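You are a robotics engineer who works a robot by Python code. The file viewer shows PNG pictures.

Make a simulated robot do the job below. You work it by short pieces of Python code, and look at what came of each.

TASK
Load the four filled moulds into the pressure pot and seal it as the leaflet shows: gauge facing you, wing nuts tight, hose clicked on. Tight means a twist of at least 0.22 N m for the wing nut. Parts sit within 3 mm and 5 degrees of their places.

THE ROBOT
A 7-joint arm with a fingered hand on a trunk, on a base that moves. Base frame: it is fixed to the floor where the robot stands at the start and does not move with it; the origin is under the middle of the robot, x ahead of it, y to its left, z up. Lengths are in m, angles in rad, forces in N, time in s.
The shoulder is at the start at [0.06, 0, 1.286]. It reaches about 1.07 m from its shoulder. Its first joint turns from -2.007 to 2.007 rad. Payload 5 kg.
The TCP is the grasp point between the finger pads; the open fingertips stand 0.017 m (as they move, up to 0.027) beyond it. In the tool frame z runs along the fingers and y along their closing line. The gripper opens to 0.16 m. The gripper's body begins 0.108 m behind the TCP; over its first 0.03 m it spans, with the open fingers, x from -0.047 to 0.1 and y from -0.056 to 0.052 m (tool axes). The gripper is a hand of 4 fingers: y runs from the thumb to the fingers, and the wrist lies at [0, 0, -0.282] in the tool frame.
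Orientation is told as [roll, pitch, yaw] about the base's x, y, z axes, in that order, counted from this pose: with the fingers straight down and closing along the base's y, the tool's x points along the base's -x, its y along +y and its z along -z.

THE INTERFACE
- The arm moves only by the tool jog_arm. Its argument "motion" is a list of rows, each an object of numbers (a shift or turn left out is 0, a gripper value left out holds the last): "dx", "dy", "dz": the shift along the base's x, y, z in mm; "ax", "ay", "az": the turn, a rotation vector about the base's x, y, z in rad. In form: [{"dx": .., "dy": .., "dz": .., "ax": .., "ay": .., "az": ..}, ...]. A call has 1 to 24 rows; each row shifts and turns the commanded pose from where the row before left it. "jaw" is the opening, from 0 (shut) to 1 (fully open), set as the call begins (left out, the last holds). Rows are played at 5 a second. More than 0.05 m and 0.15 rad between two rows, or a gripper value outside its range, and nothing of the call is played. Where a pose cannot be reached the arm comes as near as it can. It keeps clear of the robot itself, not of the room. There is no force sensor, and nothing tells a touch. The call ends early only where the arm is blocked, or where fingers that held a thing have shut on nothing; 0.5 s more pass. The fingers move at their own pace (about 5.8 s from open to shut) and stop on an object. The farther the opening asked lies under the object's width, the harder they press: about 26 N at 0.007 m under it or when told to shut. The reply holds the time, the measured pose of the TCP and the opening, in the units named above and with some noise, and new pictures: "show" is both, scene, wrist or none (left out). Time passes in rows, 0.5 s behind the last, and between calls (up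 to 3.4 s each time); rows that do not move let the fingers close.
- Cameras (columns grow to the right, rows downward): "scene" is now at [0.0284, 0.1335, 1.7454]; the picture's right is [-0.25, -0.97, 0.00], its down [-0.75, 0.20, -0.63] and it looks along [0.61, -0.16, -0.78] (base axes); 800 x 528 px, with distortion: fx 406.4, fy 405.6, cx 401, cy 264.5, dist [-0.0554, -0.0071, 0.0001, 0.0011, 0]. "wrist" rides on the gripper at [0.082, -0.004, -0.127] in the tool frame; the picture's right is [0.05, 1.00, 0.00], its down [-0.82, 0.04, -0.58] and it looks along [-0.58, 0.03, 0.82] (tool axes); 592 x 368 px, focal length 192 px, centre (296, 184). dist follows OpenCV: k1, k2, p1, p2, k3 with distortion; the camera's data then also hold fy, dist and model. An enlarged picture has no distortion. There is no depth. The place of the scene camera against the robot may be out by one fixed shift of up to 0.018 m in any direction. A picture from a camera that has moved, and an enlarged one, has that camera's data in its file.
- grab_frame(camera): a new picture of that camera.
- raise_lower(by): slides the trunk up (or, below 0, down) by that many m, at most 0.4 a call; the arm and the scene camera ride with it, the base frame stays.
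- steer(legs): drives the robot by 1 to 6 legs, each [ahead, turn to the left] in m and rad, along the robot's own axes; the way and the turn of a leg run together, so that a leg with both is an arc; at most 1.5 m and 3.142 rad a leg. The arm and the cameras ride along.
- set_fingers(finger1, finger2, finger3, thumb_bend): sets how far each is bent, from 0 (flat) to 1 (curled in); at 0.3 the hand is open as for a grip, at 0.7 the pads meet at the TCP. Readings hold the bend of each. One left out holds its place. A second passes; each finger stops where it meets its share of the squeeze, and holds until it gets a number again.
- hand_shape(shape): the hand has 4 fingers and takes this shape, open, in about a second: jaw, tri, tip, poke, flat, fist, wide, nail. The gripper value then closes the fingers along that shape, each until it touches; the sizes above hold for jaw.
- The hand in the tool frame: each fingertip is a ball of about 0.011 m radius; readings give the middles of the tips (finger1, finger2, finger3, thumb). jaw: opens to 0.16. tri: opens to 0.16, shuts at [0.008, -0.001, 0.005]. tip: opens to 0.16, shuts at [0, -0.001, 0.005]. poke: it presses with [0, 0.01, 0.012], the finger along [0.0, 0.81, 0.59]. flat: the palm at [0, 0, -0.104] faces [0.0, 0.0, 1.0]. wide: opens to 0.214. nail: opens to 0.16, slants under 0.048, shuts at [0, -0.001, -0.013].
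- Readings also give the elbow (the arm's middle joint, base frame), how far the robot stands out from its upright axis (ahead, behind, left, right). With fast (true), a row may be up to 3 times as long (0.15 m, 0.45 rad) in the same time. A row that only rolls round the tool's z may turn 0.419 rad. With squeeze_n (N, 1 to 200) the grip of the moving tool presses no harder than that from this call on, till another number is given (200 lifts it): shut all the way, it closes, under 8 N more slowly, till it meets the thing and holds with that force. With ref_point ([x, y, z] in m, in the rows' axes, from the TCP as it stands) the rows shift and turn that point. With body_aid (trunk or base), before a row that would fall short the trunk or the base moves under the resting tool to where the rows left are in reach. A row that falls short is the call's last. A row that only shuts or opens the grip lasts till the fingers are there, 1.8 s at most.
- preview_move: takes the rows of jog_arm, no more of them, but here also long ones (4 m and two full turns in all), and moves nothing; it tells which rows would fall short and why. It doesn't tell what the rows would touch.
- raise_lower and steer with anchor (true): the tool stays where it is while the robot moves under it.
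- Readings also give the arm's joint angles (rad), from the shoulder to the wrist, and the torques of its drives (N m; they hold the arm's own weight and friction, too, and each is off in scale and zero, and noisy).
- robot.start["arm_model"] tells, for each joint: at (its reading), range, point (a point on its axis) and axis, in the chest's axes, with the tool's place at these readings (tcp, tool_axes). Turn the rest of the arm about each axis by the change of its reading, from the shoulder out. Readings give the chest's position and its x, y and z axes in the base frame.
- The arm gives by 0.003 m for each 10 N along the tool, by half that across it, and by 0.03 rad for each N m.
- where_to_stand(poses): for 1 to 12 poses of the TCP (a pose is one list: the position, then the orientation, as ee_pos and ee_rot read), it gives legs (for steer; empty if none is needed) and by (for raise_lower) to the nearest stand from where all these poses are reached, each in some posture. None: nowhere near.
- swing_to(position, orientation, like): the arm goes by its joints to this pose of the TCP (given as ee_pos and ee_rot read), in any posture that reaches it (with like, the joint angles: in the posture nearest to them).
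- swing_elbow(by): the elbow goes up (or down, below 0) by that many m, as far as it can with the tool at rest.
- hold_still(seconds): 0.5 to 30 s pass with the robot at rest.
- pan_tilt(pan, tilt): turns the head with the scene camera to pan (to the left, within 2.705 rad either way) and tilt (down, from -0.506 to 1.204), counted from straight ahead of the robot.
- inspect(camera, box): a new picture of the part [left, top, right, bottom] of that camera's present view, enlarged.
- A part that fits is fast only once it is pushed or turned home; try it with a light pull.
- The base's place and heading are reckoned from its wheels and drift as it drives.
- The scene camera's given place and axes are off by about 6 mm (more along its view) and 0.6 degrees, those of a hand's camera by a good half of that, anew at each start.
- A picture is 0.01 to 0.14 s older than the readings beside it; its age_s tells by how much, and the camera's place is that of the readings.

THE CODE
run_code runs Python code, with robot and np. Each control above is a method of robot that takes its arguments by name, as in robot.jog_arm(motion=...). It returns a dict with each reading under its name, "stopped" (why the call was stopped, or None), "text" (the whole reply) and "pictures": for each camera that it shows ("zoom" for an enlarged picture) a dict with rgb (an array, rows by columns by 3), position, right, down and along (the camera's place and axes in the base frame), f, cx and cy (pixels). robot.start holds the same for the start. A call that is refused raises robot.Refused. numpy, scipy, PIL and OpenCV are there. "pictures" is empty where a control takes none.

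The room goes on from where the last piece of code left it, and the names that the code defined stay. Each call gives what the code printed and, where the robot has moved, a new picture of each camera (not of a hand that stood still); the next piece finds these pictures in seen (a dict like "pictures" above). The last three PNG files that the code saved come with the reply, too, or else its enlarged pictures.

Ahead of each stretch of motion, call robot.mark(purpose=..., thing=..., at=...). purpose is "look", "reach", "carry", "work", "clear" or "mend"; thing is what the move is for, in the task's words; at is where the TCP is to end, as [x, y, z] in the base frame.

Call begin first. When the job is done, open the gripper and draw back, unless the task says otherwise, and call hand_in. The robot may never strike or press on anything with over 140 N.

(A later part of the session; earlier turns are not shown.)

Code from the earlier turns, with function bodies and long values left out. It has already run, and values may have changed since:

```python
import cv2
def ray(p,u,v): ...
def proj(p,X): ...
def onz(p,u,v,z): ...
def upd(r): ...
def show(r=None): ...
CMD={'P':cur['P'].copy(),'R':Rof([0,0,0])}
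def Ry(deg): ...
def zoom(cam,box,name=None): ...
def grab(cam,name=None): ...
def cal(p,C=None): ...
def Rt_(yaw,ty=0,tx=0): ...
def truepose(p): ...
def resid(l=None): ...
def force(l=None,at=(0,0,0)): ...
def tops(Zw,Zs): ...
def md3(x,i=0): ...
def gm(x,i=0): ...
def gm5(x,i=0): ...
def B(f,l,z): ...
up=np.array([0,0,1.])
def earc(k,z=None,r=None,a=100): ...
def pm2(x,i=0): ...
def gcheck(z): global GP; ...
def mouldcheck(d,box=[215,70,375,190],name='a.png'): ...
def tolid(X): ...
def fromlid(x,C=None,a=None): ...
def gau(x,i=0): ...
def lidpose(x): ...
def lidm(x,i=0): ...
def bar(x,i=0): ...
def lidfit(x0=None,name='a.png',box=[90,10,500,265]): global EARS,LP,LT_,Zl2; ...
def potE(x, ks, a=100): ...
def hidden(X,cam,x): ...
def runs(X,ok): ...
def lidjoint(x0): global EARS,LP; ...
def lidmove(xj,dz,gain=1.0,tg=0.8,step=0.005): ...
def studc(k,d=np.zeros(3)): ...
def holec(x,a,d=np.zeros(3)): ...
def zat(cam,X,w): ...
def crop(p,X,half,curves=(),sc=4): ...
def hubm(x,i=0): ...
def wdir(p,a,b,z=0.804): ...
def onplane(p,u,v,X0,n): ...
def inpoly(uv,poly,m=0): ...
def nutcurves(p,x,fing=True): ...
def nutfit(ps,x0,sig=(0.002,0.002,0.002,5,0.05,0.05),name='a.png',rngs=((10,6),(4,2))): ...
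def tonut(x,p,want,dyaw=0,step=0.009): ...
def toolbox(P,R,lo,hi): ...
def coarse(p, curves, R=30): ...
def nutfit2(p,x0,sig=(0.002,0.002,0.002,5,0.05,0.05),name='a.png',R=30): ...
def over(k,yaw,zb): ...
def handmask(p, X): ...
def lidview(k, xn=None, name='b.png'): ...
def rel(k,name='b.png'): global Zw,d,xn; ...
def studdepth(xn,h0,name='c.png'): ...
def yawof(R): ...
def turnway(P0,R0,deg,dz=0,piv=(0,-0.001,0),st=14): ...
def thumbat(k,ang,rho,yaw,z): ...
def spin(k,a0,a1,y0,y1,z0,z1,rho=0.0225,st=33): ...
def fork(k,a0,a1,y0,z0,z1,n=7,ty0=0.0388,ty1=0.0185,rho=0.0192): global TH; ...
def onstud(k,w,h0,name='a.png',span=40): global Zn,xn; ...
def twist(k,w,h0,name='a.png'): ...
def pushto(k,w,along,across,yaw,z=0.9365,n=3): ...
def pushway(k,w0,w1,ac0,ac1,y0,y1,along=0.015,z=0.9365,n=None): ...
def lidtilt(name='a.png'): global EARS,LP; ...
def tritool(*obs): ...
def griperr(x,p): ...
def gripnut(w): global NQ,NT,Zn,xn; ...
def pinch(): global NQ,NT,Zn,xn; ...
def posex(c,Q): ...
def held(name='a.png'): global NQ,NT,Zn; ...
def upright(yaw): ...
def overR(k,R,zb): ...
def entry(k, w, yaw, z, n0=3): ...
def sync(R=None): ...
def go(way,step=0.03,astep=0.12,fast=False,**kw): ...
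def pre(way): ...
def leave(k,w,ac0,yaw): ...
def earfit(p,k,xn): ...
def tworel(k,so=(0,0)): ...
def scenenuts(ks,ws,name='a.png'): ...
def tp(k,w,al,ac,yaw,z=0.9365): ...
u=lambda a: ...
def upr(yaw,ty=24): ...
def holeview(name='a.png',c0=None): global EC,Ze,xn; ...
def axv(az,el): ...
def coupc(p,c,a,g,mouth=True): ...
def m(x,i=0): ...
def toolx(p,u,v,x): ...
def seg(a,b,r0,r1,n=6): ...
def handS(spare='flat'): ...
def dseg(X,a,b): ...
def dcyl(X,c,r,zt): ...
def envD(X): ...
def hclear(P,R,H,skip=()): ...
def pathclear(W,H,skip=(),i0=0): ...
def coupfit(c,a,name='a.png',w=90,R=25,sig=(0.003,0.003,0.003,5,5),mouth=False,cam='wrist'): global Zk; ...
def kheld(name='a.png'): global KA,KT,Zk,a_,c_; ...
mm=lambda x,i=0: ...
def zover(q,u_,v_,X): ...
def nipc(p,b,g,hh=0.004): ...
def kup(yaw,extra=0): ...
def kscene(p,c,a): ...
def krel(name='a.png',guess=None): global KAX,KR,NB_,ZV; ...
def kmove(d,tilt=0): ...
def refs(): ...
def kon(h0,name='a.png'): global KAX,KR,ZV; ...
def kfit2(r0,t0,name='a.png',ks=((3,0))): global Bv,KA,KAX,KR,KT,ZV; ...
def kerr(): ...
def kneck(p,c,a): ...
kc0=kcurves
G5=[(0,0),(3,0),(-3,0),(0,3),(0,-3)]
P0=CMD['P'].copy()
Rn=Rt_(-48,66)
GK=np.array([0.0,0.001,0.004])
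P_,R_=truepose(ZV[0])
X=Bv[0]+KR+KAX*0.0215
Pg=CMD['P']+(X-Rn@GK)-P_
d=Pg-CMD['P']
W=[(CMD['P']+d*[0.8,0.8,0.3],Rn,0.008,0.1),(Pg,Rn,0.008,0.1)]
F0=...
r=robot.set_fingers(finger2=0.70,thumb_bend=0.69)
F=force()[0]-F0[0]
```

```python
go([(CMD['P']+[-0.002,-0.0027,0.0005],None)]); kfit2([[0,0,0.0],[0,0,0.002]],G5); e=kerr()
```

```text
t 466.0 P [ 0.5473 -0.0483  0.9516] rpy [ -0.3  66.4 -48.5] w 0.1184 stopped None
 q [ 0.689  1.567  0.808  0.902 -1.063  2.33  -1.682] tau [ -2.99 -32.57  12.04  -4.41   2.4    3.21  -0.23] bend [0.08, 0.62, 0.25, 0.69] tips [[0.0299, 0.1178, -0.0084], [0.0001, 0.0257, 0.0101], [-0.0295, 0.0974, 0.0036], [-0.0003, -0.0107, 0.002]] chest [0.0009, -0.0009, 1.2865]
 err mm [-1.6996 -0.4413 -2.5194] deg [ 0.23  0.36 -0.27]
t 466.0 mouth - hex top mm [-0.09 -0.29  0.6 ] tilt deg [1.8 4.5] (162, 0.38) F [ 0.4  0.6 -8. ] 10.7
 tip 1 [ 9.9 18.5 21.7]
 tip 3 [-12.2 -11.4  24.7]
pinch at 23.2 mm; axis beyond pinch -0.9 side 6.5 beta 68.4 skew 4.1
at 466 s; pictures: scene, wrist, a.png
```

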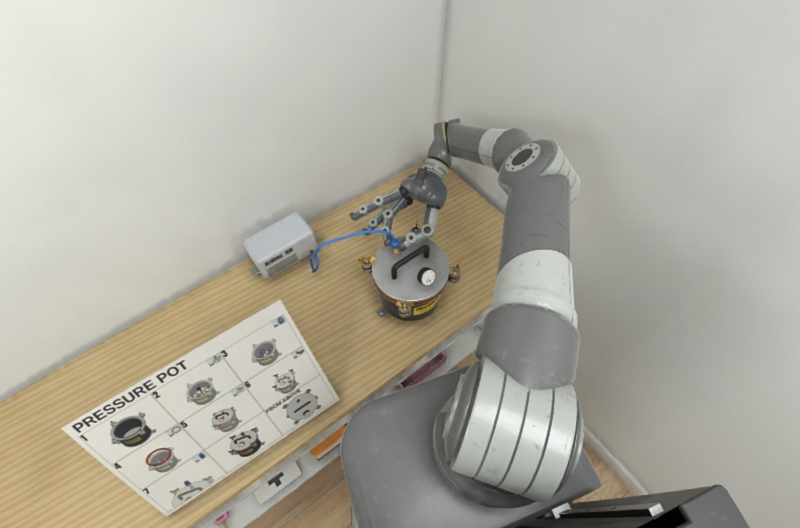

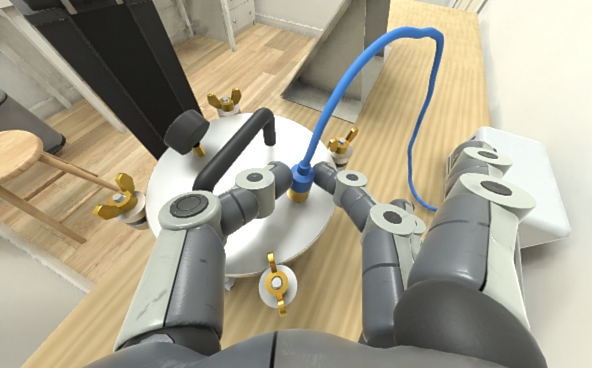

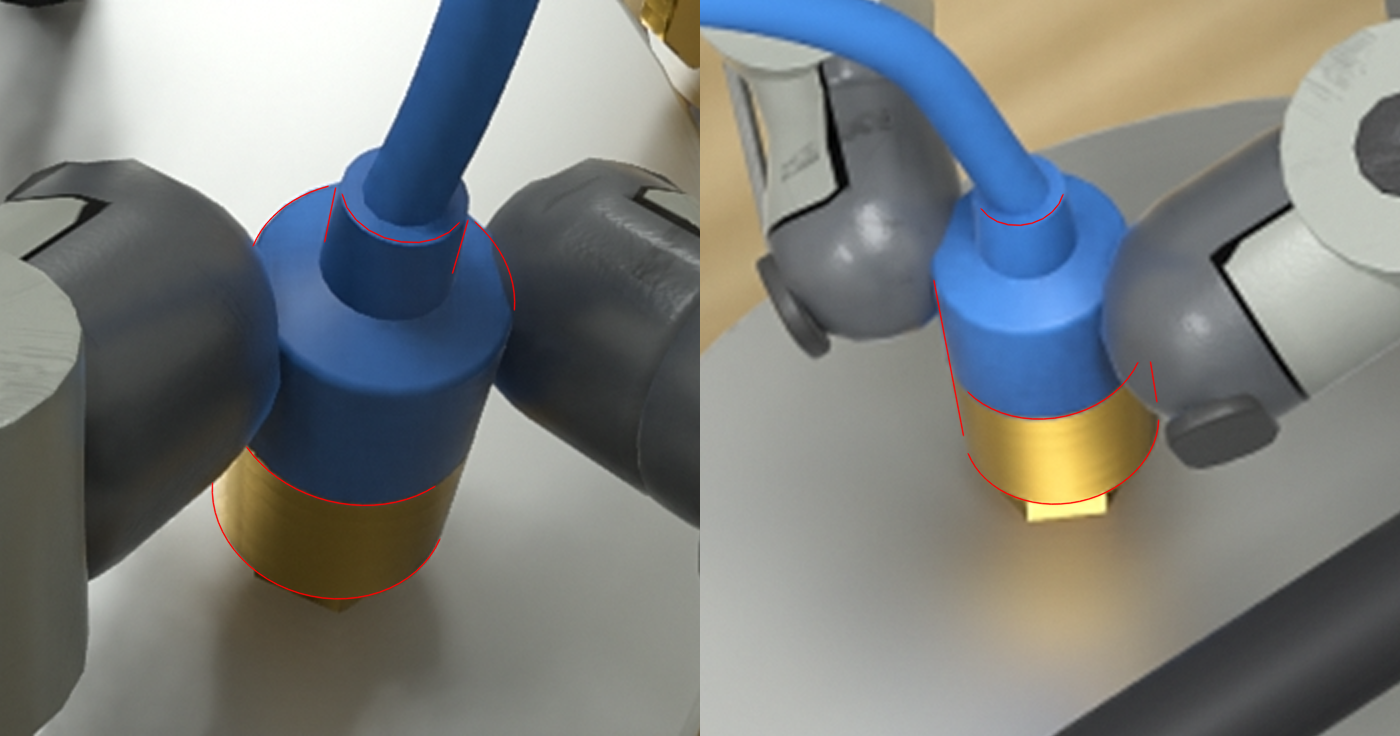

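```python
go([(CMD['P']-u(42)*0.0026-u(132)*0.0013-up*0.0075,None,0.003)]); kfit2([[0,0,0.0]],G5); e=kerr()
```

```text
t 466.9 P [ 0.5469 -0.0491  0.9487] rpy [  0.7  66.7 -47.6] w 0.1164 stopped None
 q [ 0.686  1.578  0.801  0.885 -1.066  2.347 -1.709] tau [ -1.26 -26.24   5.87  -5.68  -1.04  -0.94  -0.13] bend [0.08, 0.61, 0.25, 0.69] tips [[0.0299, 0.1178, -0.0084], [0.0003, 0.0269, 0.0102], [-0.0295, 0.0974, 0.0036], [-0.0007, -0.0098, 0.0017]] chest [-0.0003, 0.0005, 1.286]
 err mm [-1.0373  1.4645  2.0806] deg [ 0.71  0.24 -0.3 ]
t 466.9 mouth - hex top mm [-0.2  -0.16  0.39] tilt deg [3.9 2.2] (165, 0.33) F [-0.3  4.1  9.1] 9.6
 tip 1 [10.  17.4 20.4]
 tip 3 [-11.9 -13.2  22.6]
pinch at 21.4 mm; axis beyond pinch -0.8 side 8.2 beta 65.8 skew 4.7
at 467 s; pictures: scene, wrist, a.png
```

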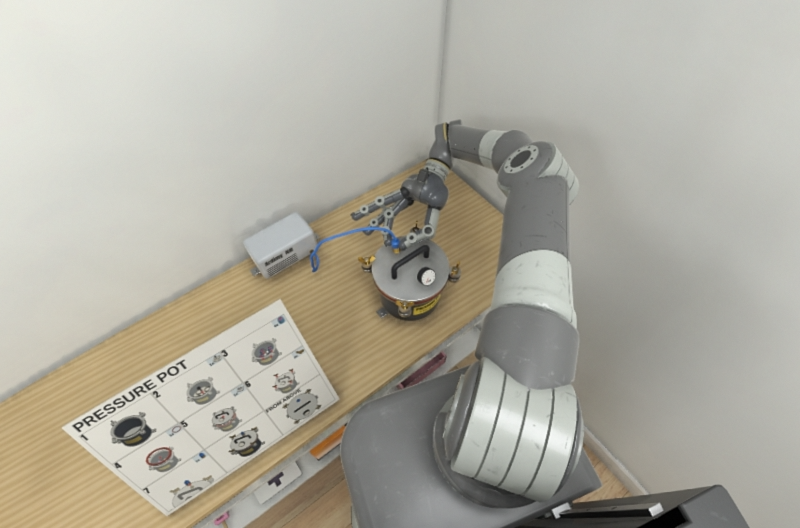

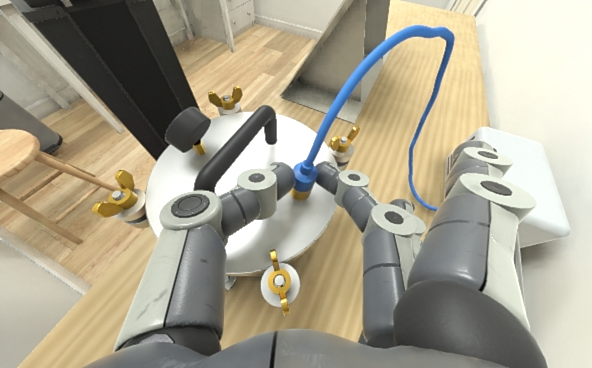

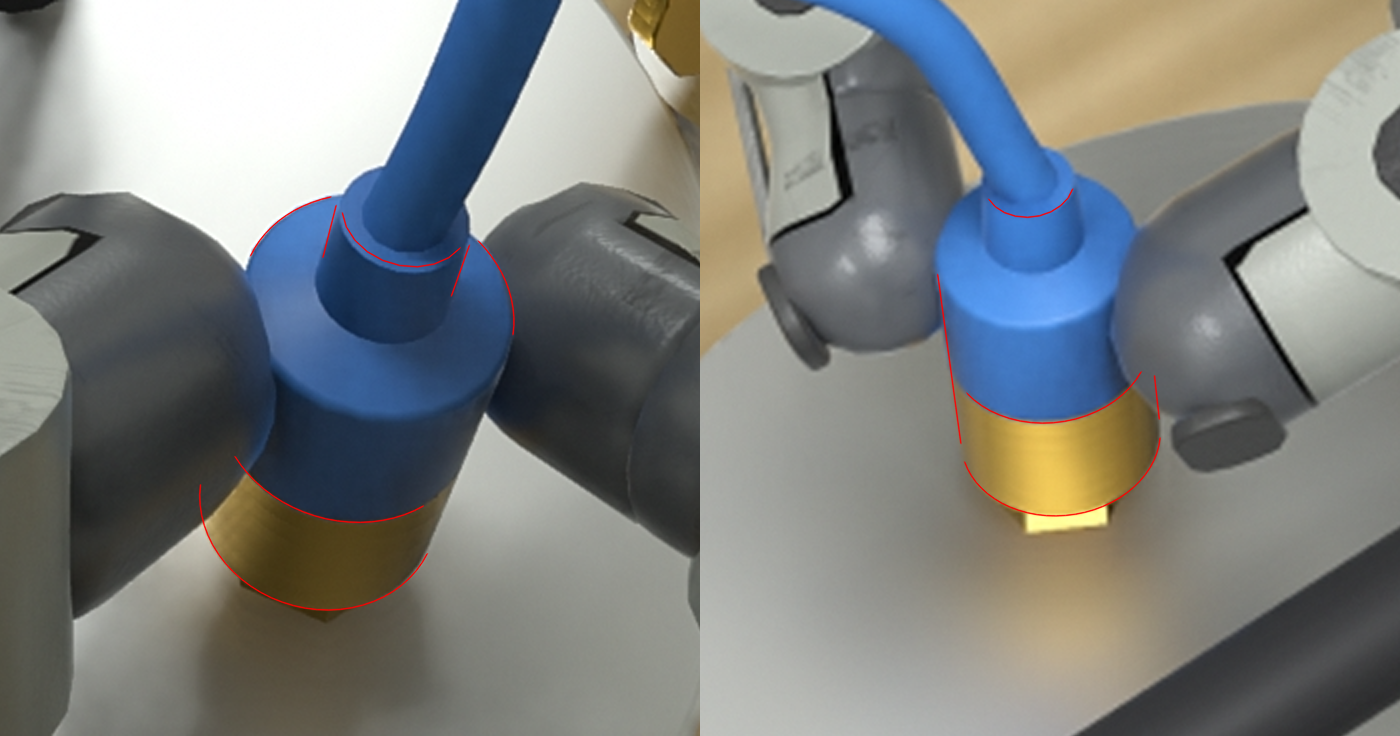

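```python
go([(*kmove(-u(42)*0.001,1),0.003,0.05)]); kfit2([[0,0,0.0]],G5); e=kerr()
```

```text
t 467.8 P [ 0.5468 -0.0515  0.9468] rpy [ 11.4  65.1 -38.2] w 0.1158 stopped None
 q [ 0.733  1.566  0.834  0.948 -1.028  2.253 -1.696] tau [ -0.93 -27.83   7.45  -4.87  -0.37  -0.47  -0.11] bend [0.08, 0.6, 0.25, 0.69] tips [[0.0299, 0.1178, -0.0084], [-0.0003, 0.0274, 0.0116], [-0.0295, 0.0974, 0.0036], [-0.0004, -0.0086, 0.0015]] chest [-0.0001, 0.0004, 1.2858]
 err mm [1.1988 0.6432 0.7755] deg [ 0.65  0.07 -0.52]
t 467.8 mouth - hex top mm [-0.21  0.04  0.13] tilt deg [ 2.1 -0.2] (168, 0.47) F [-1.5  3.8  6.4] 11.5
 tip 1 [ 8.7 17.3 20.1]
 tip 3 [-12.3 -13.6  21.2]
pinch at 21.0 mm; axis beyond pinch -0.8 side 8.9 beta 64.1 skew 6.2
at 468 s; pictures: scene, wrist, a.png
```

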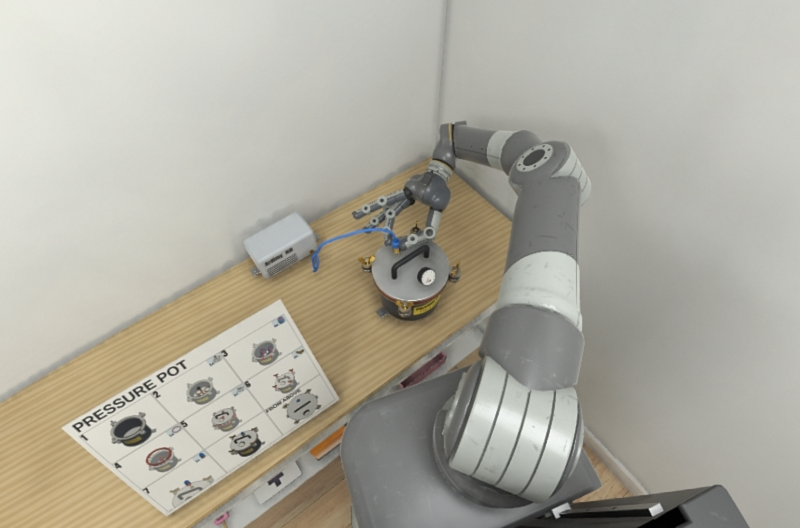

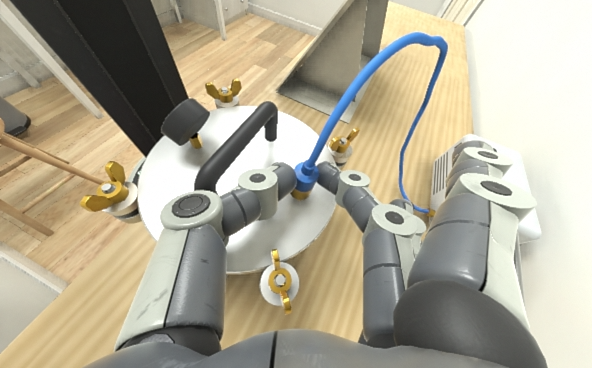

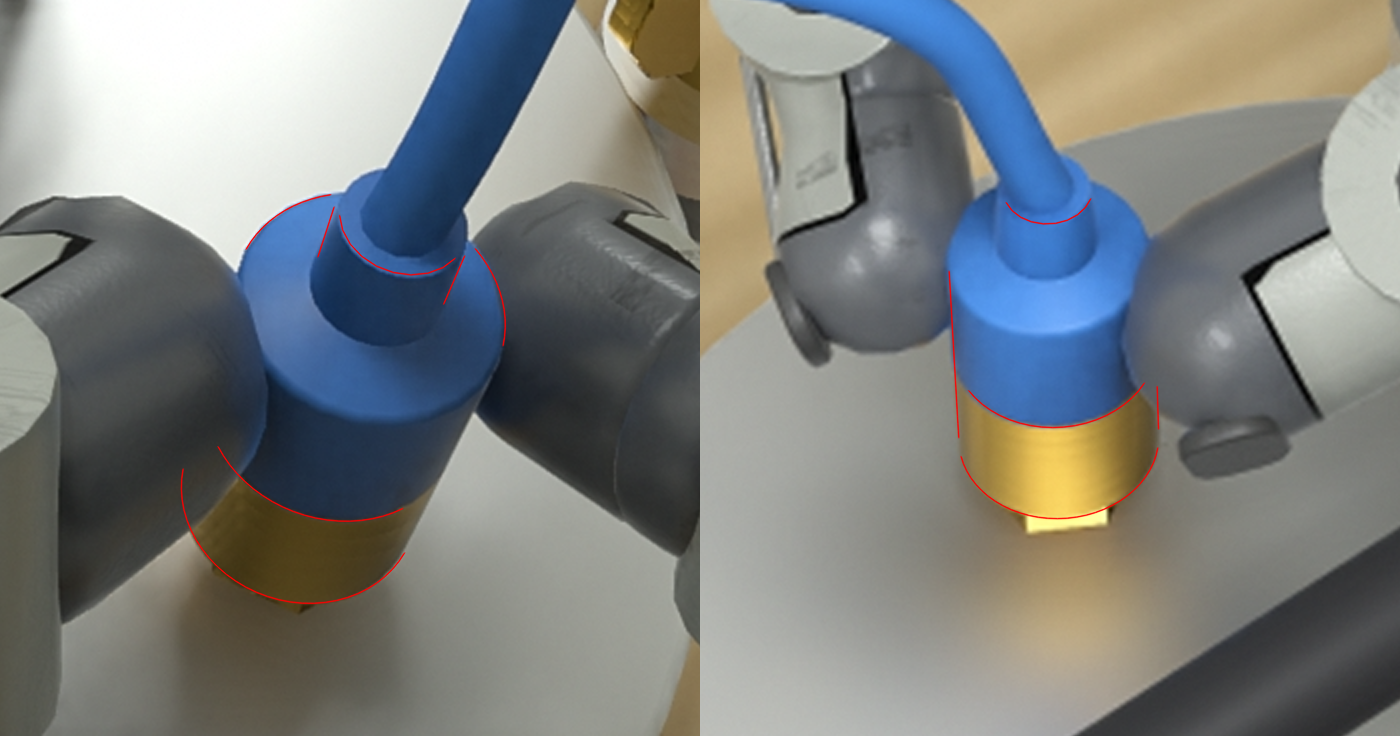

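```python
print(hclear(CMD['P']-up*0.002,CMD['R'],handS('both')))
robot.mark(purpose='clear',thing='hose coupler',at=[0.56,-0.25,1.08])
r=robot.set_fingers(finger2=0.565,thumb_bend=0.672); upd(r); show(); kfit2([[0,0,0.0]],G5); e=kerr()
```

```text
[(4.7, 'th', 'handle'), (11.0, 'th', 'lid')]
t 469.2 P [ 0.5447 -0.0517  0.945 ] rpy [ 10.5  65.  -38.8] w 0.1253 stopped None
 q [ 0.733  1.567  0.833  0.946 -1.031  2.248 -1.693] tau [ -2.56 -29.15   9.75  -3.6    1.24   1.47  -0.23] bend [0.08, 0.56, 0.25, 0.67] tips [[0.0299, 0.1178, -0.0084], [0.0005, 0.0398, 0.0071], [-0.0295, 0.0974, 0.0036], [0.001, -0.0179, 0.0043]] chest [-0.0001, -0.0004, 1.2861]
t 469.2 mouth - hex top mm [-0.1  -0.05  0.16] tilt deg [2.1 0.5] (178, 0.24) F [ 0.6  0.5 -0.5] 11.6
 tip 1 [20.  20.8 20.4]
 tip 3 [-21.7 -19.2  17.6]
pinch at 17.8 mm; axis beyond pinch 0.4 side 10.5 beta 64.3 skew 6.3
at 469 s; pictures: scene, wrist, a.png
```

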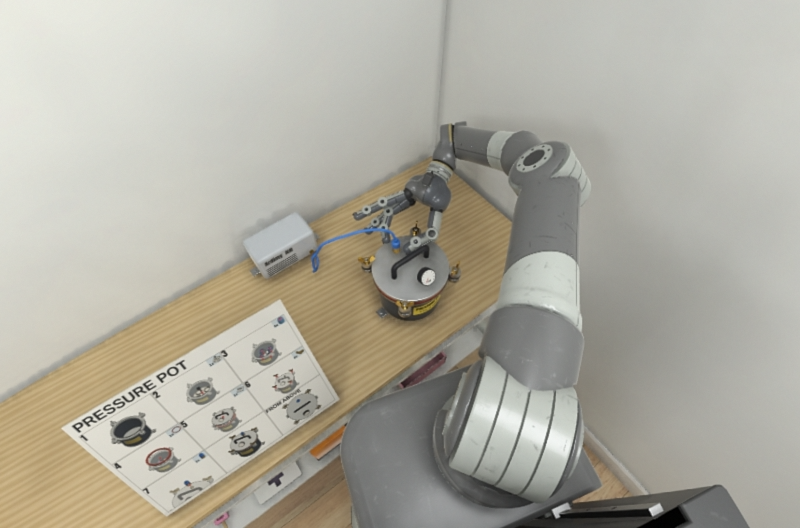

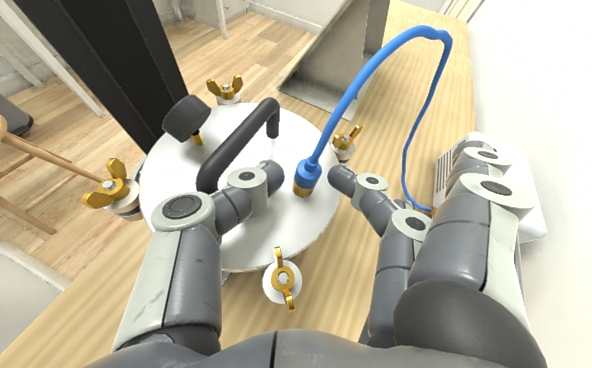

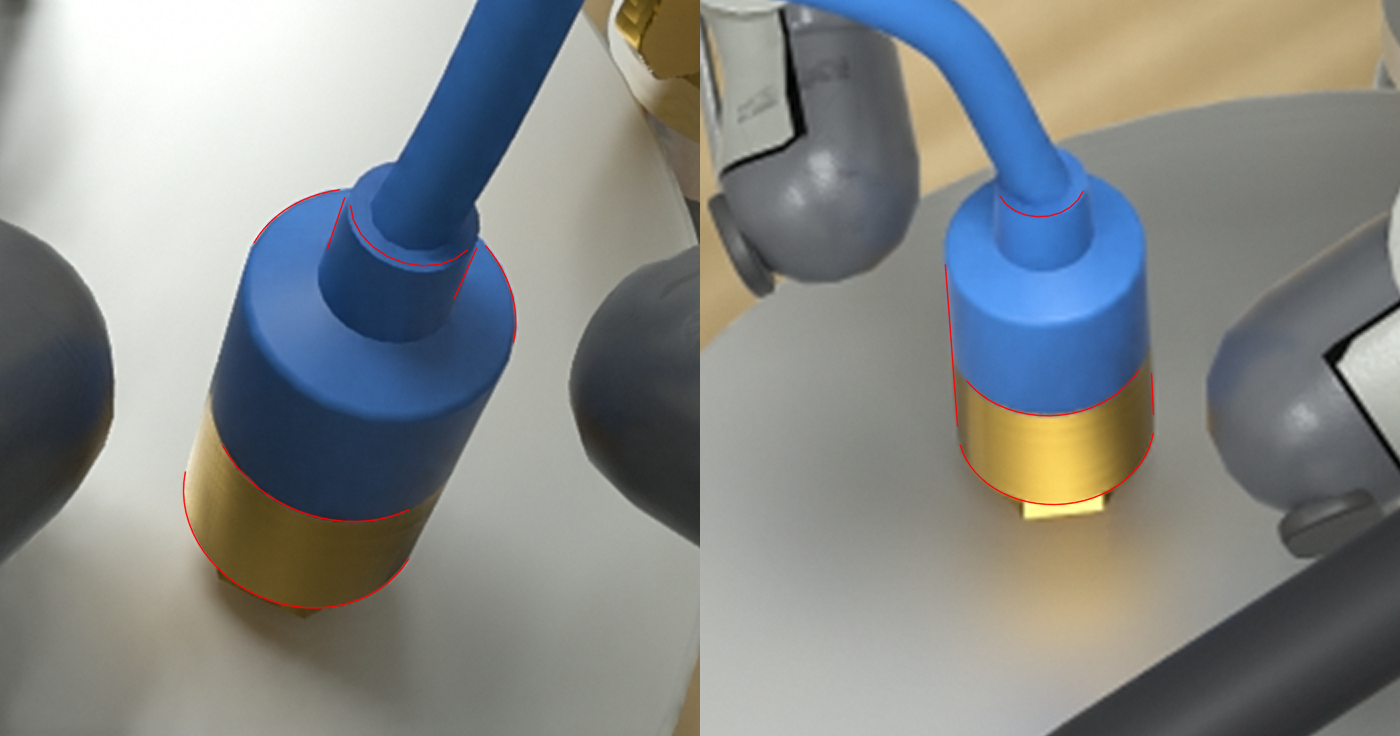

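```python
scenenuts([0,1,2],[76,-112,-51],'b.png')
P0=CMD['P'].copy(); A=thumbat(3,148.3+56,0.0225,-50,0.968); print(A[0])
W=[(P0+up*0.022+u(-48)*0.012+u(42)*0.002,Rt_(-48,60),0.013,0.1),(P0+up*0.045+u(-48)*0.04+u(42)*0.008,Rt_(-49,42),0.02,0.149)]
W2=[(A[0]+up*0.022,Rt_(-50,8),0.02,0.149),(A[0],A[1],0.012,0.149)]
Hq=handS('both'); Hq['th'][:,1]+=0.003; Hq['f2'][:,1]+=0.018
pathclear(W+W2,Hq)
if pre(W+W2):
    go(W); robot.mark(purpose='reach',thing='back-right wing nut',at=[float(v) for v in A[0]-up*0.031]); go(W2,jaw=0.052/0.16); x=onstud(3,-31.7,0.0034); print(force())
```

```text
nut [ 0.5462  0.0354  0.9217 77.1102] tilt [ 0.  -0.4](173, 0.25)
nut [   0.4037   -0.0095    0.9228 -112.083 ] tilt [-0.2 -0.5](167, 0.26)
nut [  0.4466  -0.1498   0.9269 -51.0012] tilt [ 0.  -0.6](135, 0.29)
[ 0.5965 -0.089   0.968 ]
0 [ 0.55  -0.056  0.957] [(13.4, 'th', 'handle'), (24.7, 'th', 'lid')]
1 [ 0.555 -0.06   0.968] [(19.9, 'th', 'handle'), (32.4, 'th', 'nut3')]
2 [ 0.563 -0.065  0.976] [(27.8, 'th', 'handle'), (35.6, 'th', 'nut3')]
3 [ 0.571 -0.071  0.983] [(36.1, 'th', 'handle'), (36.1, 'th', 'nut3')]
4 [ 0.578 -0.077  0.991] [(39.2, 'th', 'nut3'), (45.6, 'th', 'handle')]
5 [ 0.583 -0.08   0.991] [(37.1, 'th', 'nut3'), (49.5, 'th', 'handle')]
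6 [ 0.587 -0.083  0.991] [(35.7, 'th', 'nut3'), (53.8, 'th', 'handle')]
7 [ 0.592 -0.086  0.99 ] [(35.0, 'th', 'nut3'), (56.5, 'th', 'lid')]
8 [ 0.596 -0.089  0.99 ] [(34.5, 'th', 'nut3'), (56.2, 'th', 'lid')]
9 [ 0.596 -0.089  0.979] [(23.5, 'th', 'nut3'), (45.2, 'th', 'lid')]
10 [ 0.596 -0.089  0.968] [(12.5, 'th', 'nut3'), (34.3, 'th', 'lid')]
every row is in reach
t 470.7 P [ 0.5789 -0.0788  0.9883] rpy [  0.1  42.3 -49.1] w 0.1253 stopped None
 q [ 0.813  1.314  0.918  1.22  -1.012  1.848 -1.283] tau [ -2.55 -27.98  12.16  -4.55   1.1    0.96  -0.26] bend [0.08, 0.56, 0.25, 0.67] tips [[0.0299, 0.1178, -0.0084], [-0.0001, 0.0395, 0.0062], [-0.0295, 0.0974, 0.0036], [0.001, -0.0179, 0.0043]] chest [0.0008, -0.0, 1.2897]
 err mm [ 0.5884 -2.284  -2.7245] deg [ 0.27  0.12 -0.18]
t 472.3 P [ 0.5949 -0.0917  0.9657] rpy [  0.2   0.3 -49.8] w 0.0513 stopped None
 q [ 0.834  0.979  0.89   1.808 -1.264  1.023 -0.431] tau [ -2.78 -23.06  10.82  -5.49  -0.11  -0.26  -0.06] bend [0.01, 0.57, 0.01, 0.57] tips [[0.0298, 0.1252, -0.0143], [0.0, 0.0357, 0.0075], [-0.0292, 0.1237, -0.0139], [0.001, -0.0378, 0.0034]] chest [-0.0006, 0.0014, 1.2868]
 err mm [-1.5507 -2.7093 -2.3   ] deg [0.41 0.05 0.21]
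nut [  0.5879  -0.1051   0.9273 -30.9226] tilt [-0.4  0. ](146, 0.37) tool mm [ -6.8 -15.1  39.9] rel z,x,y [18.9 -0.3 -0.5]
(array([-0.4,  0.3,  0.1]), 1.3)
at 472 s; pictures: scene, wrist, b.png, a.png
```

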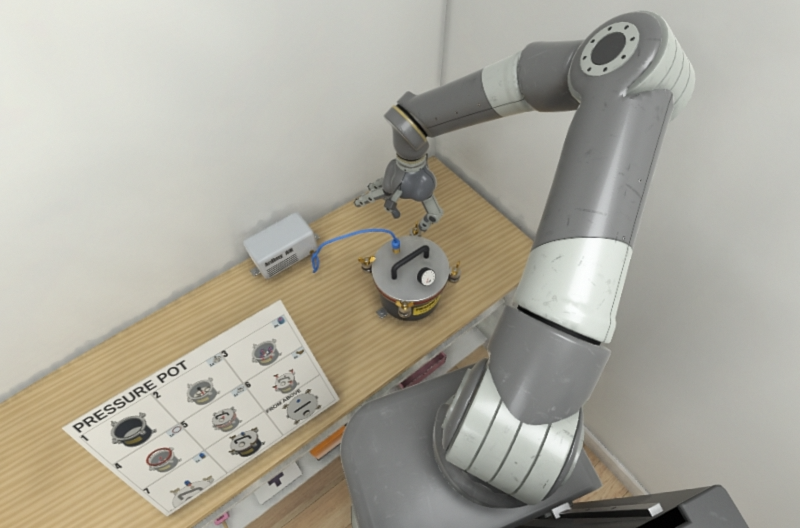

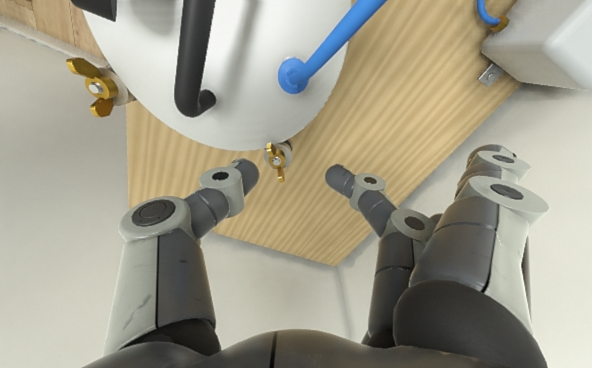

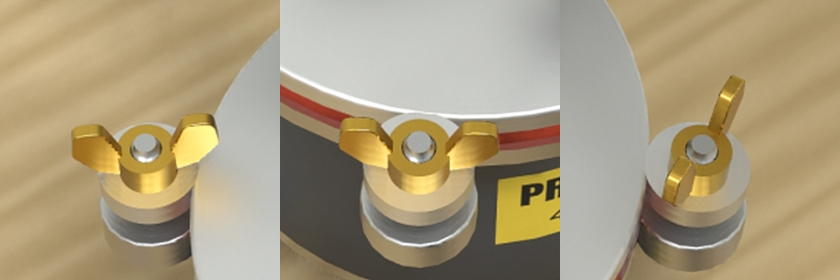

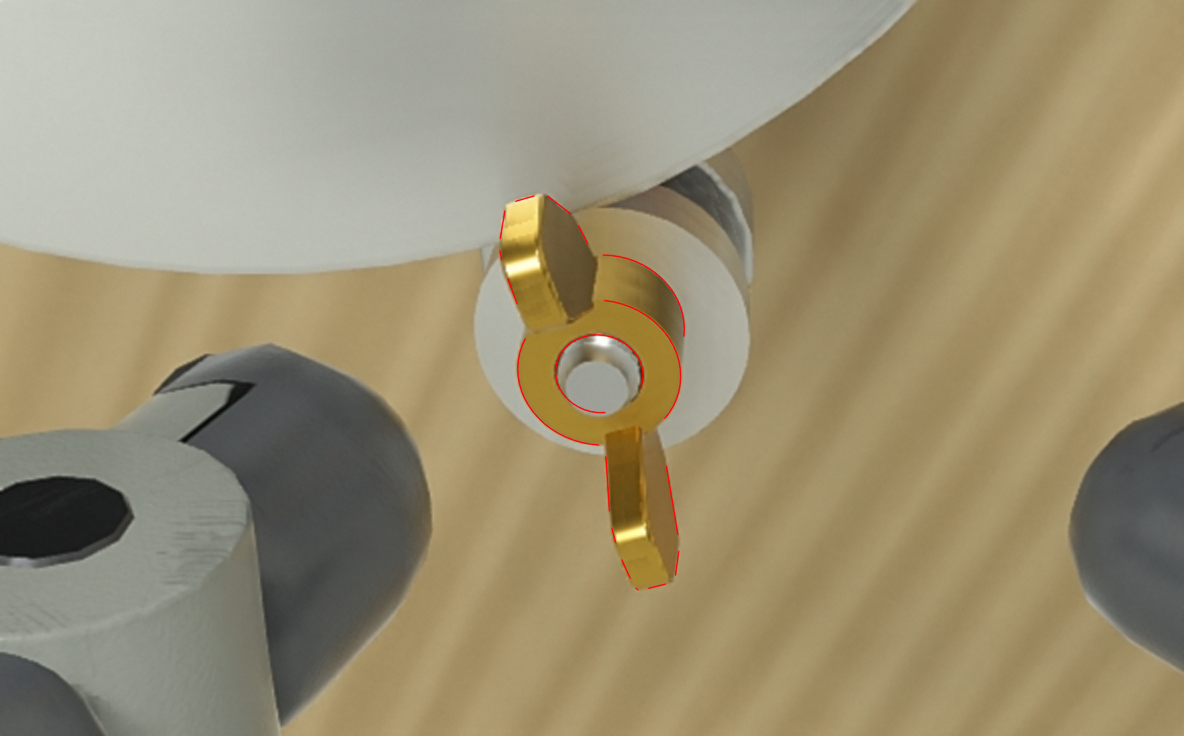

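```python
W=[tp(3,149,0.0145,0.018,-50,0.951),tp(3,149,0.0155,0.017,-50,0.938)]+[tp(3,149,0.0155+0.0015*s,0.017-0.028*s,-50,0.9375) for s in (0.25,0.5,0.75,1)]
robot.mark(purpose='work',thing='back-right wing nut',at=[float(v) for v in W[-1][0]])
if pre(W):
    go(W); t=twist(3,146,0.0034)
```

```text
every row is in reach
t 474.0 P [ 0.6057 -0.0732  0.9379] rpy [ -0.4   0.2 -49.6] w 0.0627 stopped None
 q [ 0.756  1.038  0.852  1.765 -1.302  1.011 -0.375] tau [-12.88 -19.7   20.2   -2.76   2.6   -3.06   0.34] bend [0.01, 0.57, 0.01, 0.53] tips [[0.0298, 0.1252, -0.0143], [0.0, 0.0357, 0.0075], [-0.0292, 0.1237, -0.0139], [0.0007, -0.0503, 0.005]] chest [0.0005, -0.0005, 1.2867]
 err mm [ -2.3508 -11.6528   0.4   ] deg [-0.08  0.45  0.38]
nut [  0.5878  -0.1044   0.9279 141.3188] tilt [-0.4  0. ](123, 0.39) tool mm [-14.2 -31.8  10.3] rel z,x,y [-168.9    0.3   -0.4]
wing 141.3 thumb along 18.2 across 15.2 z 5.5 F [ -6.7 -17.6   3.9] 2.3 Fn 17.9 twist 0.338
at 475 s; pictures: scene, wrist, a.png
```

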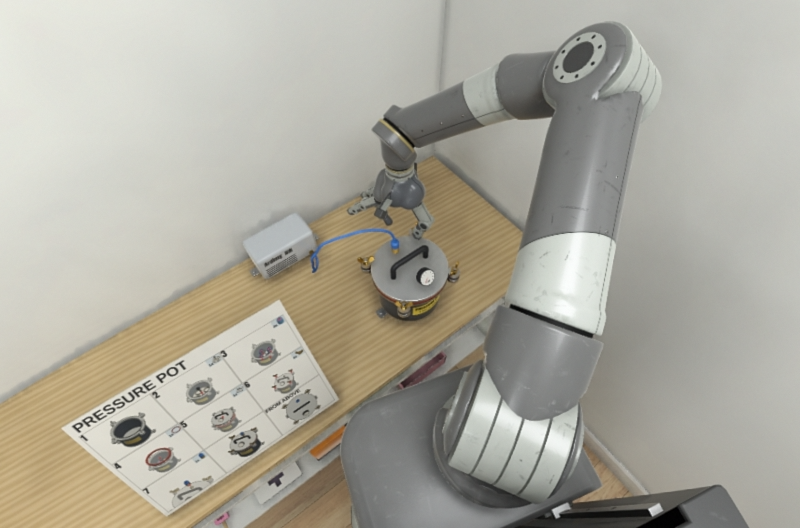

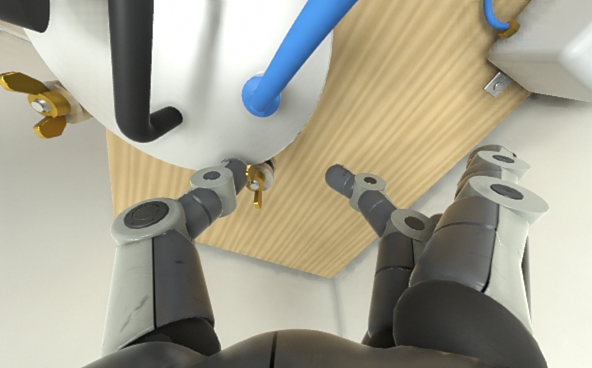

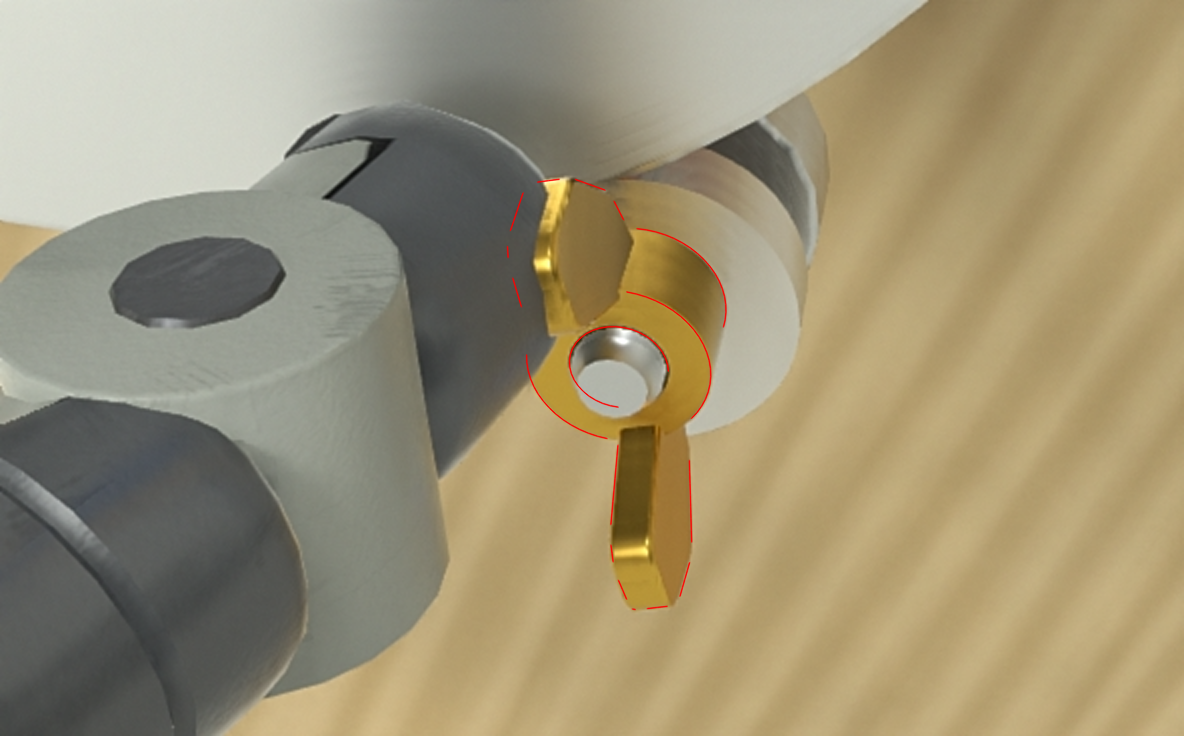

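```python
W=[tp(3,149-13*s,0.017-0.0005*s,-0.011-0.005*s,-50-4*s,0.9372) for s in (1/3,2/3,1)]
if pre(W):
    go(W); t=twist(3,134,0.0034)
```

```text
every row is in reach
t 475.7 P [ 0.6064 -0.0745  0.9357] rpy [ -0.8   0.3 -54.1] w 0.0561 stopped None
 q [ 0.744  1.044  0.838  1.747 -1.288  1.019 -0.314] tau [-19.06 -22.42  30.01 -10.73   1.54  -8.71   0.17] bend [0.01, 0.57, 0.01, 0.55] tips [[0.0298, 0.1252, -0.0143], [0.0, 0.0357, 0.0075], [-0.0292, 0.1237, -0.0139], [-0.0004, -0.0443, 0.0046]] chest [-0.0038, -0.0028, 1.2875]
 err mm [-11.47   -15.6055  -1.5   ] deg [-0.19  0.85 -0.14]
nut [  0.5887  -0.104    0.925  128.2733] tilt [-0.8 -0. ](105, 0.4) tool mm [-14.9 -32.4  10. ] rel z,x,y [-177.5    0.3   -0.9]
wing 128.3 thumb along 15.0 across 11.2 z 5.6 F [-27.9 -26.5   4.9] 1.7 Fn 38.3 twist 0.582
at 476 s; pictures: scene, wrist, a.png
```

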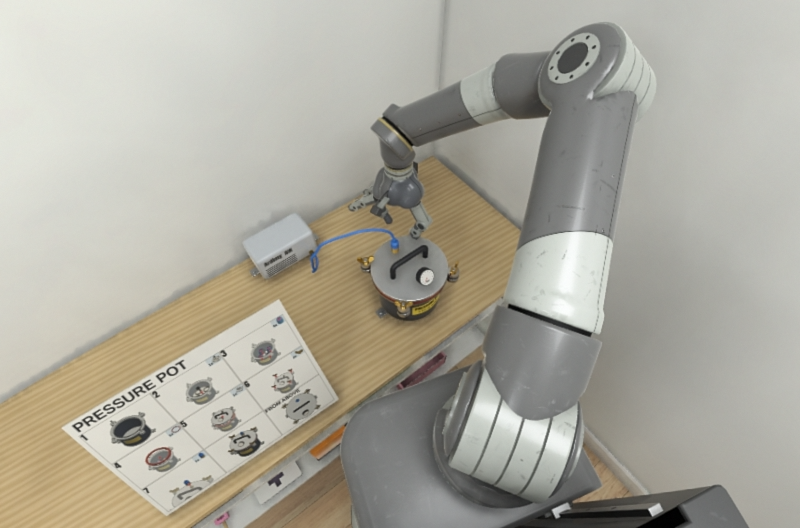

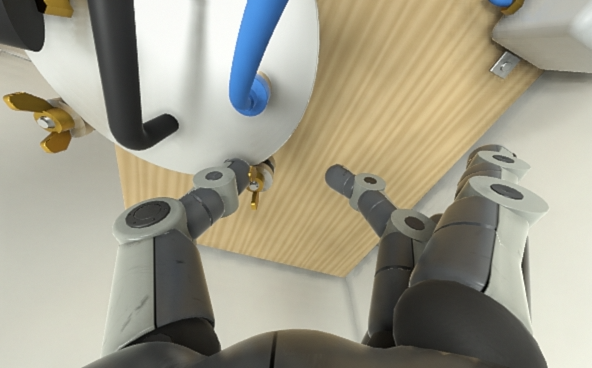

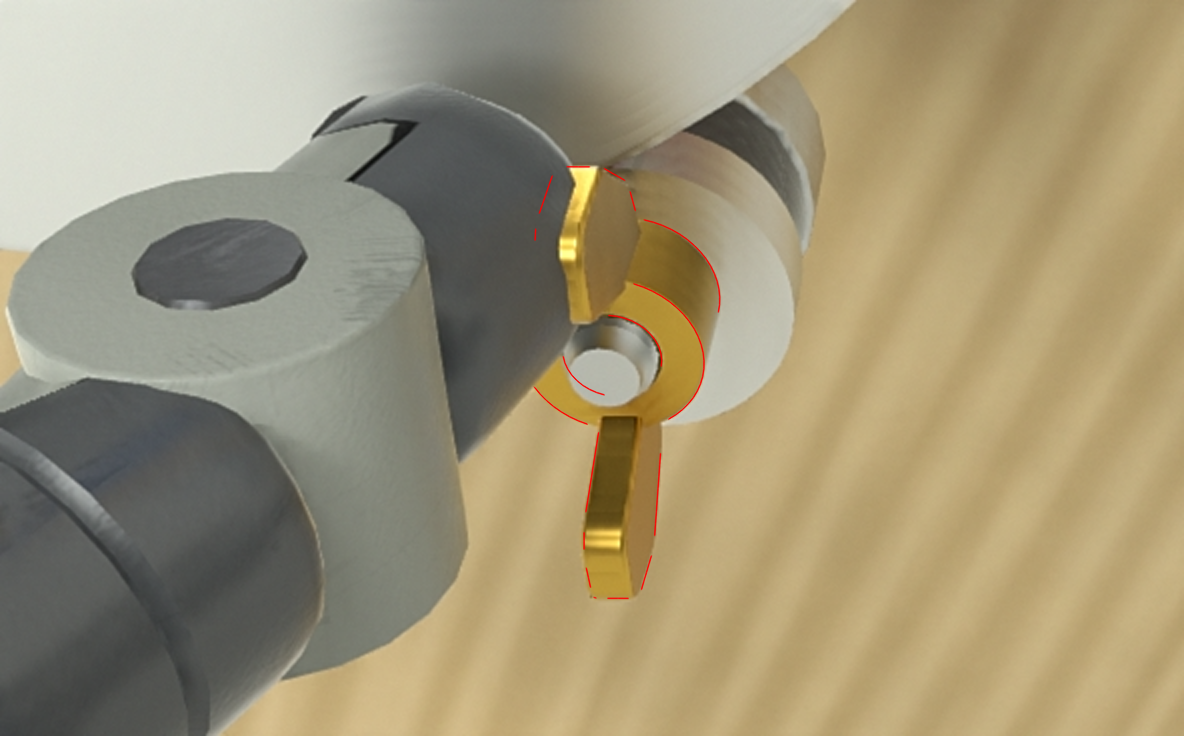

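```python
Zs=zoom('scene',[295,195,435,287],'a.png'); Zw=zoom('wrist',[150,0,400,155],'b.png')
def bluemask(p):
    h=cv2.cvtColor(p['rgb'],cv2.COLOR_RGB2HSV); return (h[...,0]>98)&(h[...,0]<118)&(h[...,1]>110)
ms=bluemask(Zs); mw=bluemask(Zw)
from scipy.ndimage import distance_transform_edt
dw=distance_transform_edt(mw); qs=cal(Zs); qw=cal(Zw); HOSE=[]
for u_ in range(560,130,-25):
    vs=np.where(ms[:,u_])[0]
    if not len(vs): continue
    vs=vs[vs<vs[0]+32]; v_=vs.mean(); zs=np.arange(0.85,1.08,0.0005); X=np.array([onz(qs,u_,v_,z) for z in zs]); uv=proj(qw,X); ok=(uv[:,0]>0)&(uv[:,0]<591)&(uv[:,1]>0)&(uv[:,1]<367)&((X-qw['position'])@qw['along']>0.01)
    s=np.zeros(len(X)); s[ok]=dw[uv[ok,1].astype(int),uv[ok,0].astype(int)]
    print(u_,round(v_),len(vs),X[s.argmax()].round(3) if s.max()>0 else None,s.max().round(1))
import glob,os; print(sorted(glob.glob('*.png'),key=os.path.getmtime)[-30:],os.getcwd())
```

```text
560 244 32 [ 0.553 -0.038  0.968] 20.6
535 212 16 [ 0.555 -0.028  0.991] 31.2
510 204 14 [ 0.551 -0.017  1.006] 29.6
485 200 14 [ 0.55  -0.007  1.014] 39.8
460 200 14 None 0.0
435 200 14 None 0.0
410 202 14 None 0.0
385 206 14 None 0.0
360 212 14 None 0.0
335 218 15 None 0.0
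310 226 15 None 0.0
285 234 15 None 0.0
260 242 15 None 0.0
235 250 15 None 0.0
210 259 15 None 0.0
185 269 15 None 0.0
160 281 17 None 0.0
135 308 28 None 0.0
['c.png', 'a.png', 'b.png'] /workdir/runs/start0
at 476 s; pictures: a.png, b.png
```

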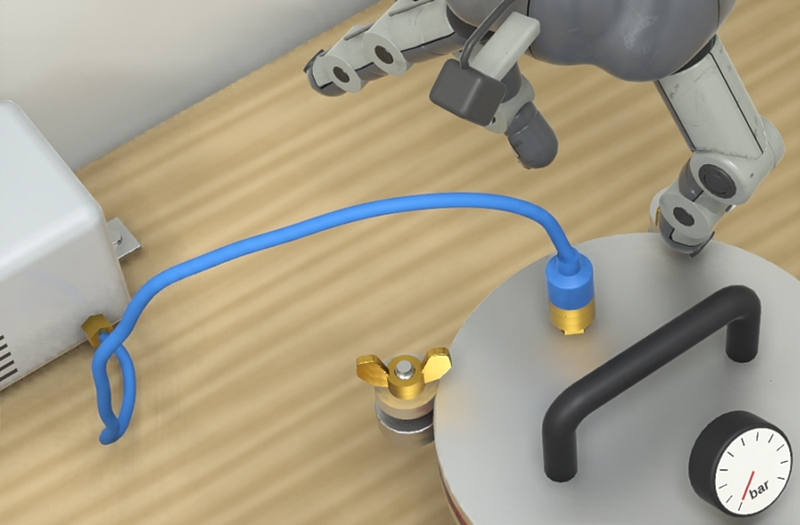

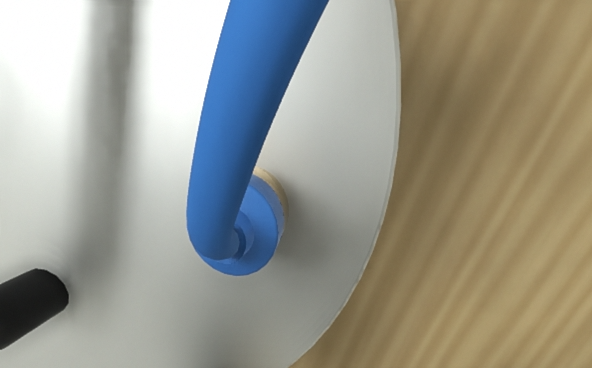

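```python
pf=grab('wrist'); Pf,Rf=truepose(pf); Po,Ro=truepose(ZV[0]); print(ZV[0]['t']); ds=distance_transform_edt(ms); HOSE=[]
for u_,v_ in ((314,158),(325,125),(334,104),(345,85),(357,69),(371,55),(385,45),(400,37),(415,32),(432,31),(447,41),(441,70),(428,105)):
    o,d=ray(cal(pf),u_,v_); o=Po+Ro@Rf.T@(o-Pf); d=Ro@Rf.T@d; X=o+np.outer(np.arange(0.05,0.5,0.0005),d/np.linalg.norm(d)); uv=proj(qs,X); ok=(uv[:,0]>0)&(uv[:,0]<799)&(uv[:,1]>0)&(uv[:,1]<ms.shape[0]-1)
    s=np.zeros(len(X)); s[ok]=ds[uv[ok,1].astype(int),uv[ok,0].astype(int)]; i=np.where(s>0)[0]
    print((u_,v_),(X[i[0]].round(3),X[s.argmax()].round(3),X[i[-1]].round(3),uv[s.argmax()].round()) if len(i) else None)
    if len(i): HOSE.append(X[s.argmax()])
```

```text
469.2
(314, 158) (array([ 0.552, -0.041,  0.966]), array([ 0.549, -0.034,  0.957]), array([ 0.547, -0.03 ,  0.951]), array([556., 269.]))
(325, 125) (array([ 0.549, -0.035,  0.99 ]), array([ 0.549, -0.033,  0.989]), array([ 0.548, -0.031,  0.987]), array([551., 225.]))
(334, 104) (array([ 0.548, -0.029,  1.002]), array([ 0.547, -0.027,  1.   ]), array([ 0.546, -0.025,  0.999]), array([537., 214.]))
(345, 85) (array([ 0.547, -0.022,  1.01 ]), array([ 0.546, -0.02 ,  1.009]), array([ 0.546, -0.018,  1.008]), array([519., 207.]))
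(357, 69) (array([ 0.548, -0.014,  1.017]), array([ 0.547, -0.012,  1.015]), array([ 0.546, -0.009,  1.014]), array([499., 202.]))
(371, 55) (array([ 0.548, -0.004,  1.022]), array([ 0.547, -0.002,  1.02 ]), array([0.546, 0.002, 1.019]), array([474., 200.]))
(385, 45) (array([0.55 , 0.006, 1.025]), array([0.549, 0.009, 1.023]), array([0.548, 0.013, 1.022]), array([445., 200.]))
(400, 37) (array([0.552, 0.018, 1.026]), array([0.551, 0.023, 1.025]), array([0.514, 0.158, 0.981]), array([409., 204.]))
(415, 32) (array([0.555, 0.034, 1.027]), array([0.554, 0.039, 1.025]), array([0.527, 0.158, 0.991]), array([367., 210.]))
(432, 31) (array([0.558, 0.062, 1.023]), array([0.544, 0.146, 1.   ]), array([0.542, 0.154, 0.998]), array([114., 345.]))
(447, 41) (array([0.566, 0.102, 1.01 ]), array([0.564, 0.12 , 1.005]), array([0.563, 0.132, 1.002]), array([164., 278.]))
(441, 70) (array([0.577, 0.085, 0.997]), array([0.576, 0.099, 0.992]), array([0.574, 0.138, 0.978]), array([213., 258.]))
(428, 105) (array([0.588, 0.054, 0.985]), array([0.587, 0.065, 0.98 ]), array([0.586, 0.157, 0.934]), array([293., 233.]))
at 476 s; pictures: none, as the robot has not moved
```

```python
HOSE=np.array([[0.549,-0.04,0.925],[0.549,-0.04,0.963],[0.549,-0.033,0.989],[0.547,-0.02,1.009],[0.547,-0.002,1.02],[0.551,0.023,1.025],[0.554,0.039,1.026],[0.558,0.065,1.023],[0.564,0.12,1.005],[0.574,0.14,0.978],[0.586,0.16,0.934]])
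envD0=envD
def envD(X):
    D=envD0(X); D['hose']=np.minimum.reduce([dseg(X,a,b)-(0.01 if i==0 else 0.003) for i,(a,b) in enumerate(zip(HOSE[:-1],HOSE[1:]))]); return D
Ht=handS(); 
for k_,s_ in (('th',-1),('f2',1)): Ht[k_][:,1]+=s_*0.0165*np.clip((Ht[k_][:,2]+0.11)/0.115,0,1)**1.3
WING=[77,-112,-51,-51.7]
W=[tp(3,136-8*s,0.0165-0.002*s,-0.016+0.0335*s,-54,0.9375) for s in (1/3,2/3,1)]; P=W[-1][0]
A=thumbat(2,129+54,0.023,-92,0.962)
W+=[(P+up*0.026,W[-1][1],0.013),(np.array([*(P*0.8+A[0]*0.2)[:2],0.988]),Ry(-62),0.04,0.149),(np.array([*(P*0.15+A[0]*0.85)[:2],0.985]),Ry(-87),0.04,0.149),(A[0],A[1],0.02,0.149)]
pathclear(W,Ht,i0=3)
robot.mark(purpose='reach',thing='front-right wing nut',at=[float(v) for v in A[0]-up*0.025])
if pre(W):
    go(W); x=onstud(2,129,0.0034); print(force())
```

```text
3 [ 0.596 -0.081  0.95 ] [(2.3, 'th', 'nut3'), (16.5, 'th', 'lid')]
4 [ 0.596 -0.081  0.964] [(12.5, 'th', 'nut3'), (29.5, 'th', 'lid')]
5 [ 0.569 -0.095  0.988] [(26.3, 'th', 'handle'), (39.2, 'f2', 'nut3')]
6 [ 0.54  -0.111  0.987] [(21.4, 'th', 'handle'), (31.9, 'f2', 'nut3')]
7 [ 0.511 -0.126  0.986] [(35.7, 'f2', 'handle'), (38.6, 'th', 'handle')]
8 [ 0.482 -0.141  0.985] [(29.6, 'th', 'nut2'), (34.2, 'f2', 'handle')]
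9 [ 0.472 -0.146  0.974] [(18.8, 'th', 'nut2'), (34.7, 'f2', 'handle')]
10 [ 0.462 -0.152  0.962] [(12.0, 'th', 'nut2'), (28.2, 'f2', 'lid')]
every row is in reach
t 478.4 P [ 0.4633 -0.1515  0.96  ] rpy [  0.3   0.1 -92. ] w 0.0514 stopped None
 q [ 1.084  0.784  0.829  2.178 -1.232  0.749  0.346] tau [ -2.95 -17.64   8.42  -4.58  -0.07  -0.11  -0.11] bend [0.01, 0.57, 0.01, 0.57] tips [[0.0298, 0.1252, -0.0143], [-0.0005, 0.037, 0.0072], [-0.0292, 0.1237, -0.0139], [-0.0003, -0.0378, 0.0043]] chest [-0.001, -0.0003, 1.2881]
 err mm [ 1.1639  0.2925 -2.    ] deg [ 0.1  -0.35 -0.02]
nut [  0.4476  -0.1507   0.926  128.8399] tilt [-0.   0.1](167, 0.28) tool mm [  0.7 -16.1  34.1] rel z,x,y [-139.2   -0.3   -0.2]
(array([0.2, 0.1, 0.7]), 0.8)
at 478 s; pictures: scene, wrist, a.png
```

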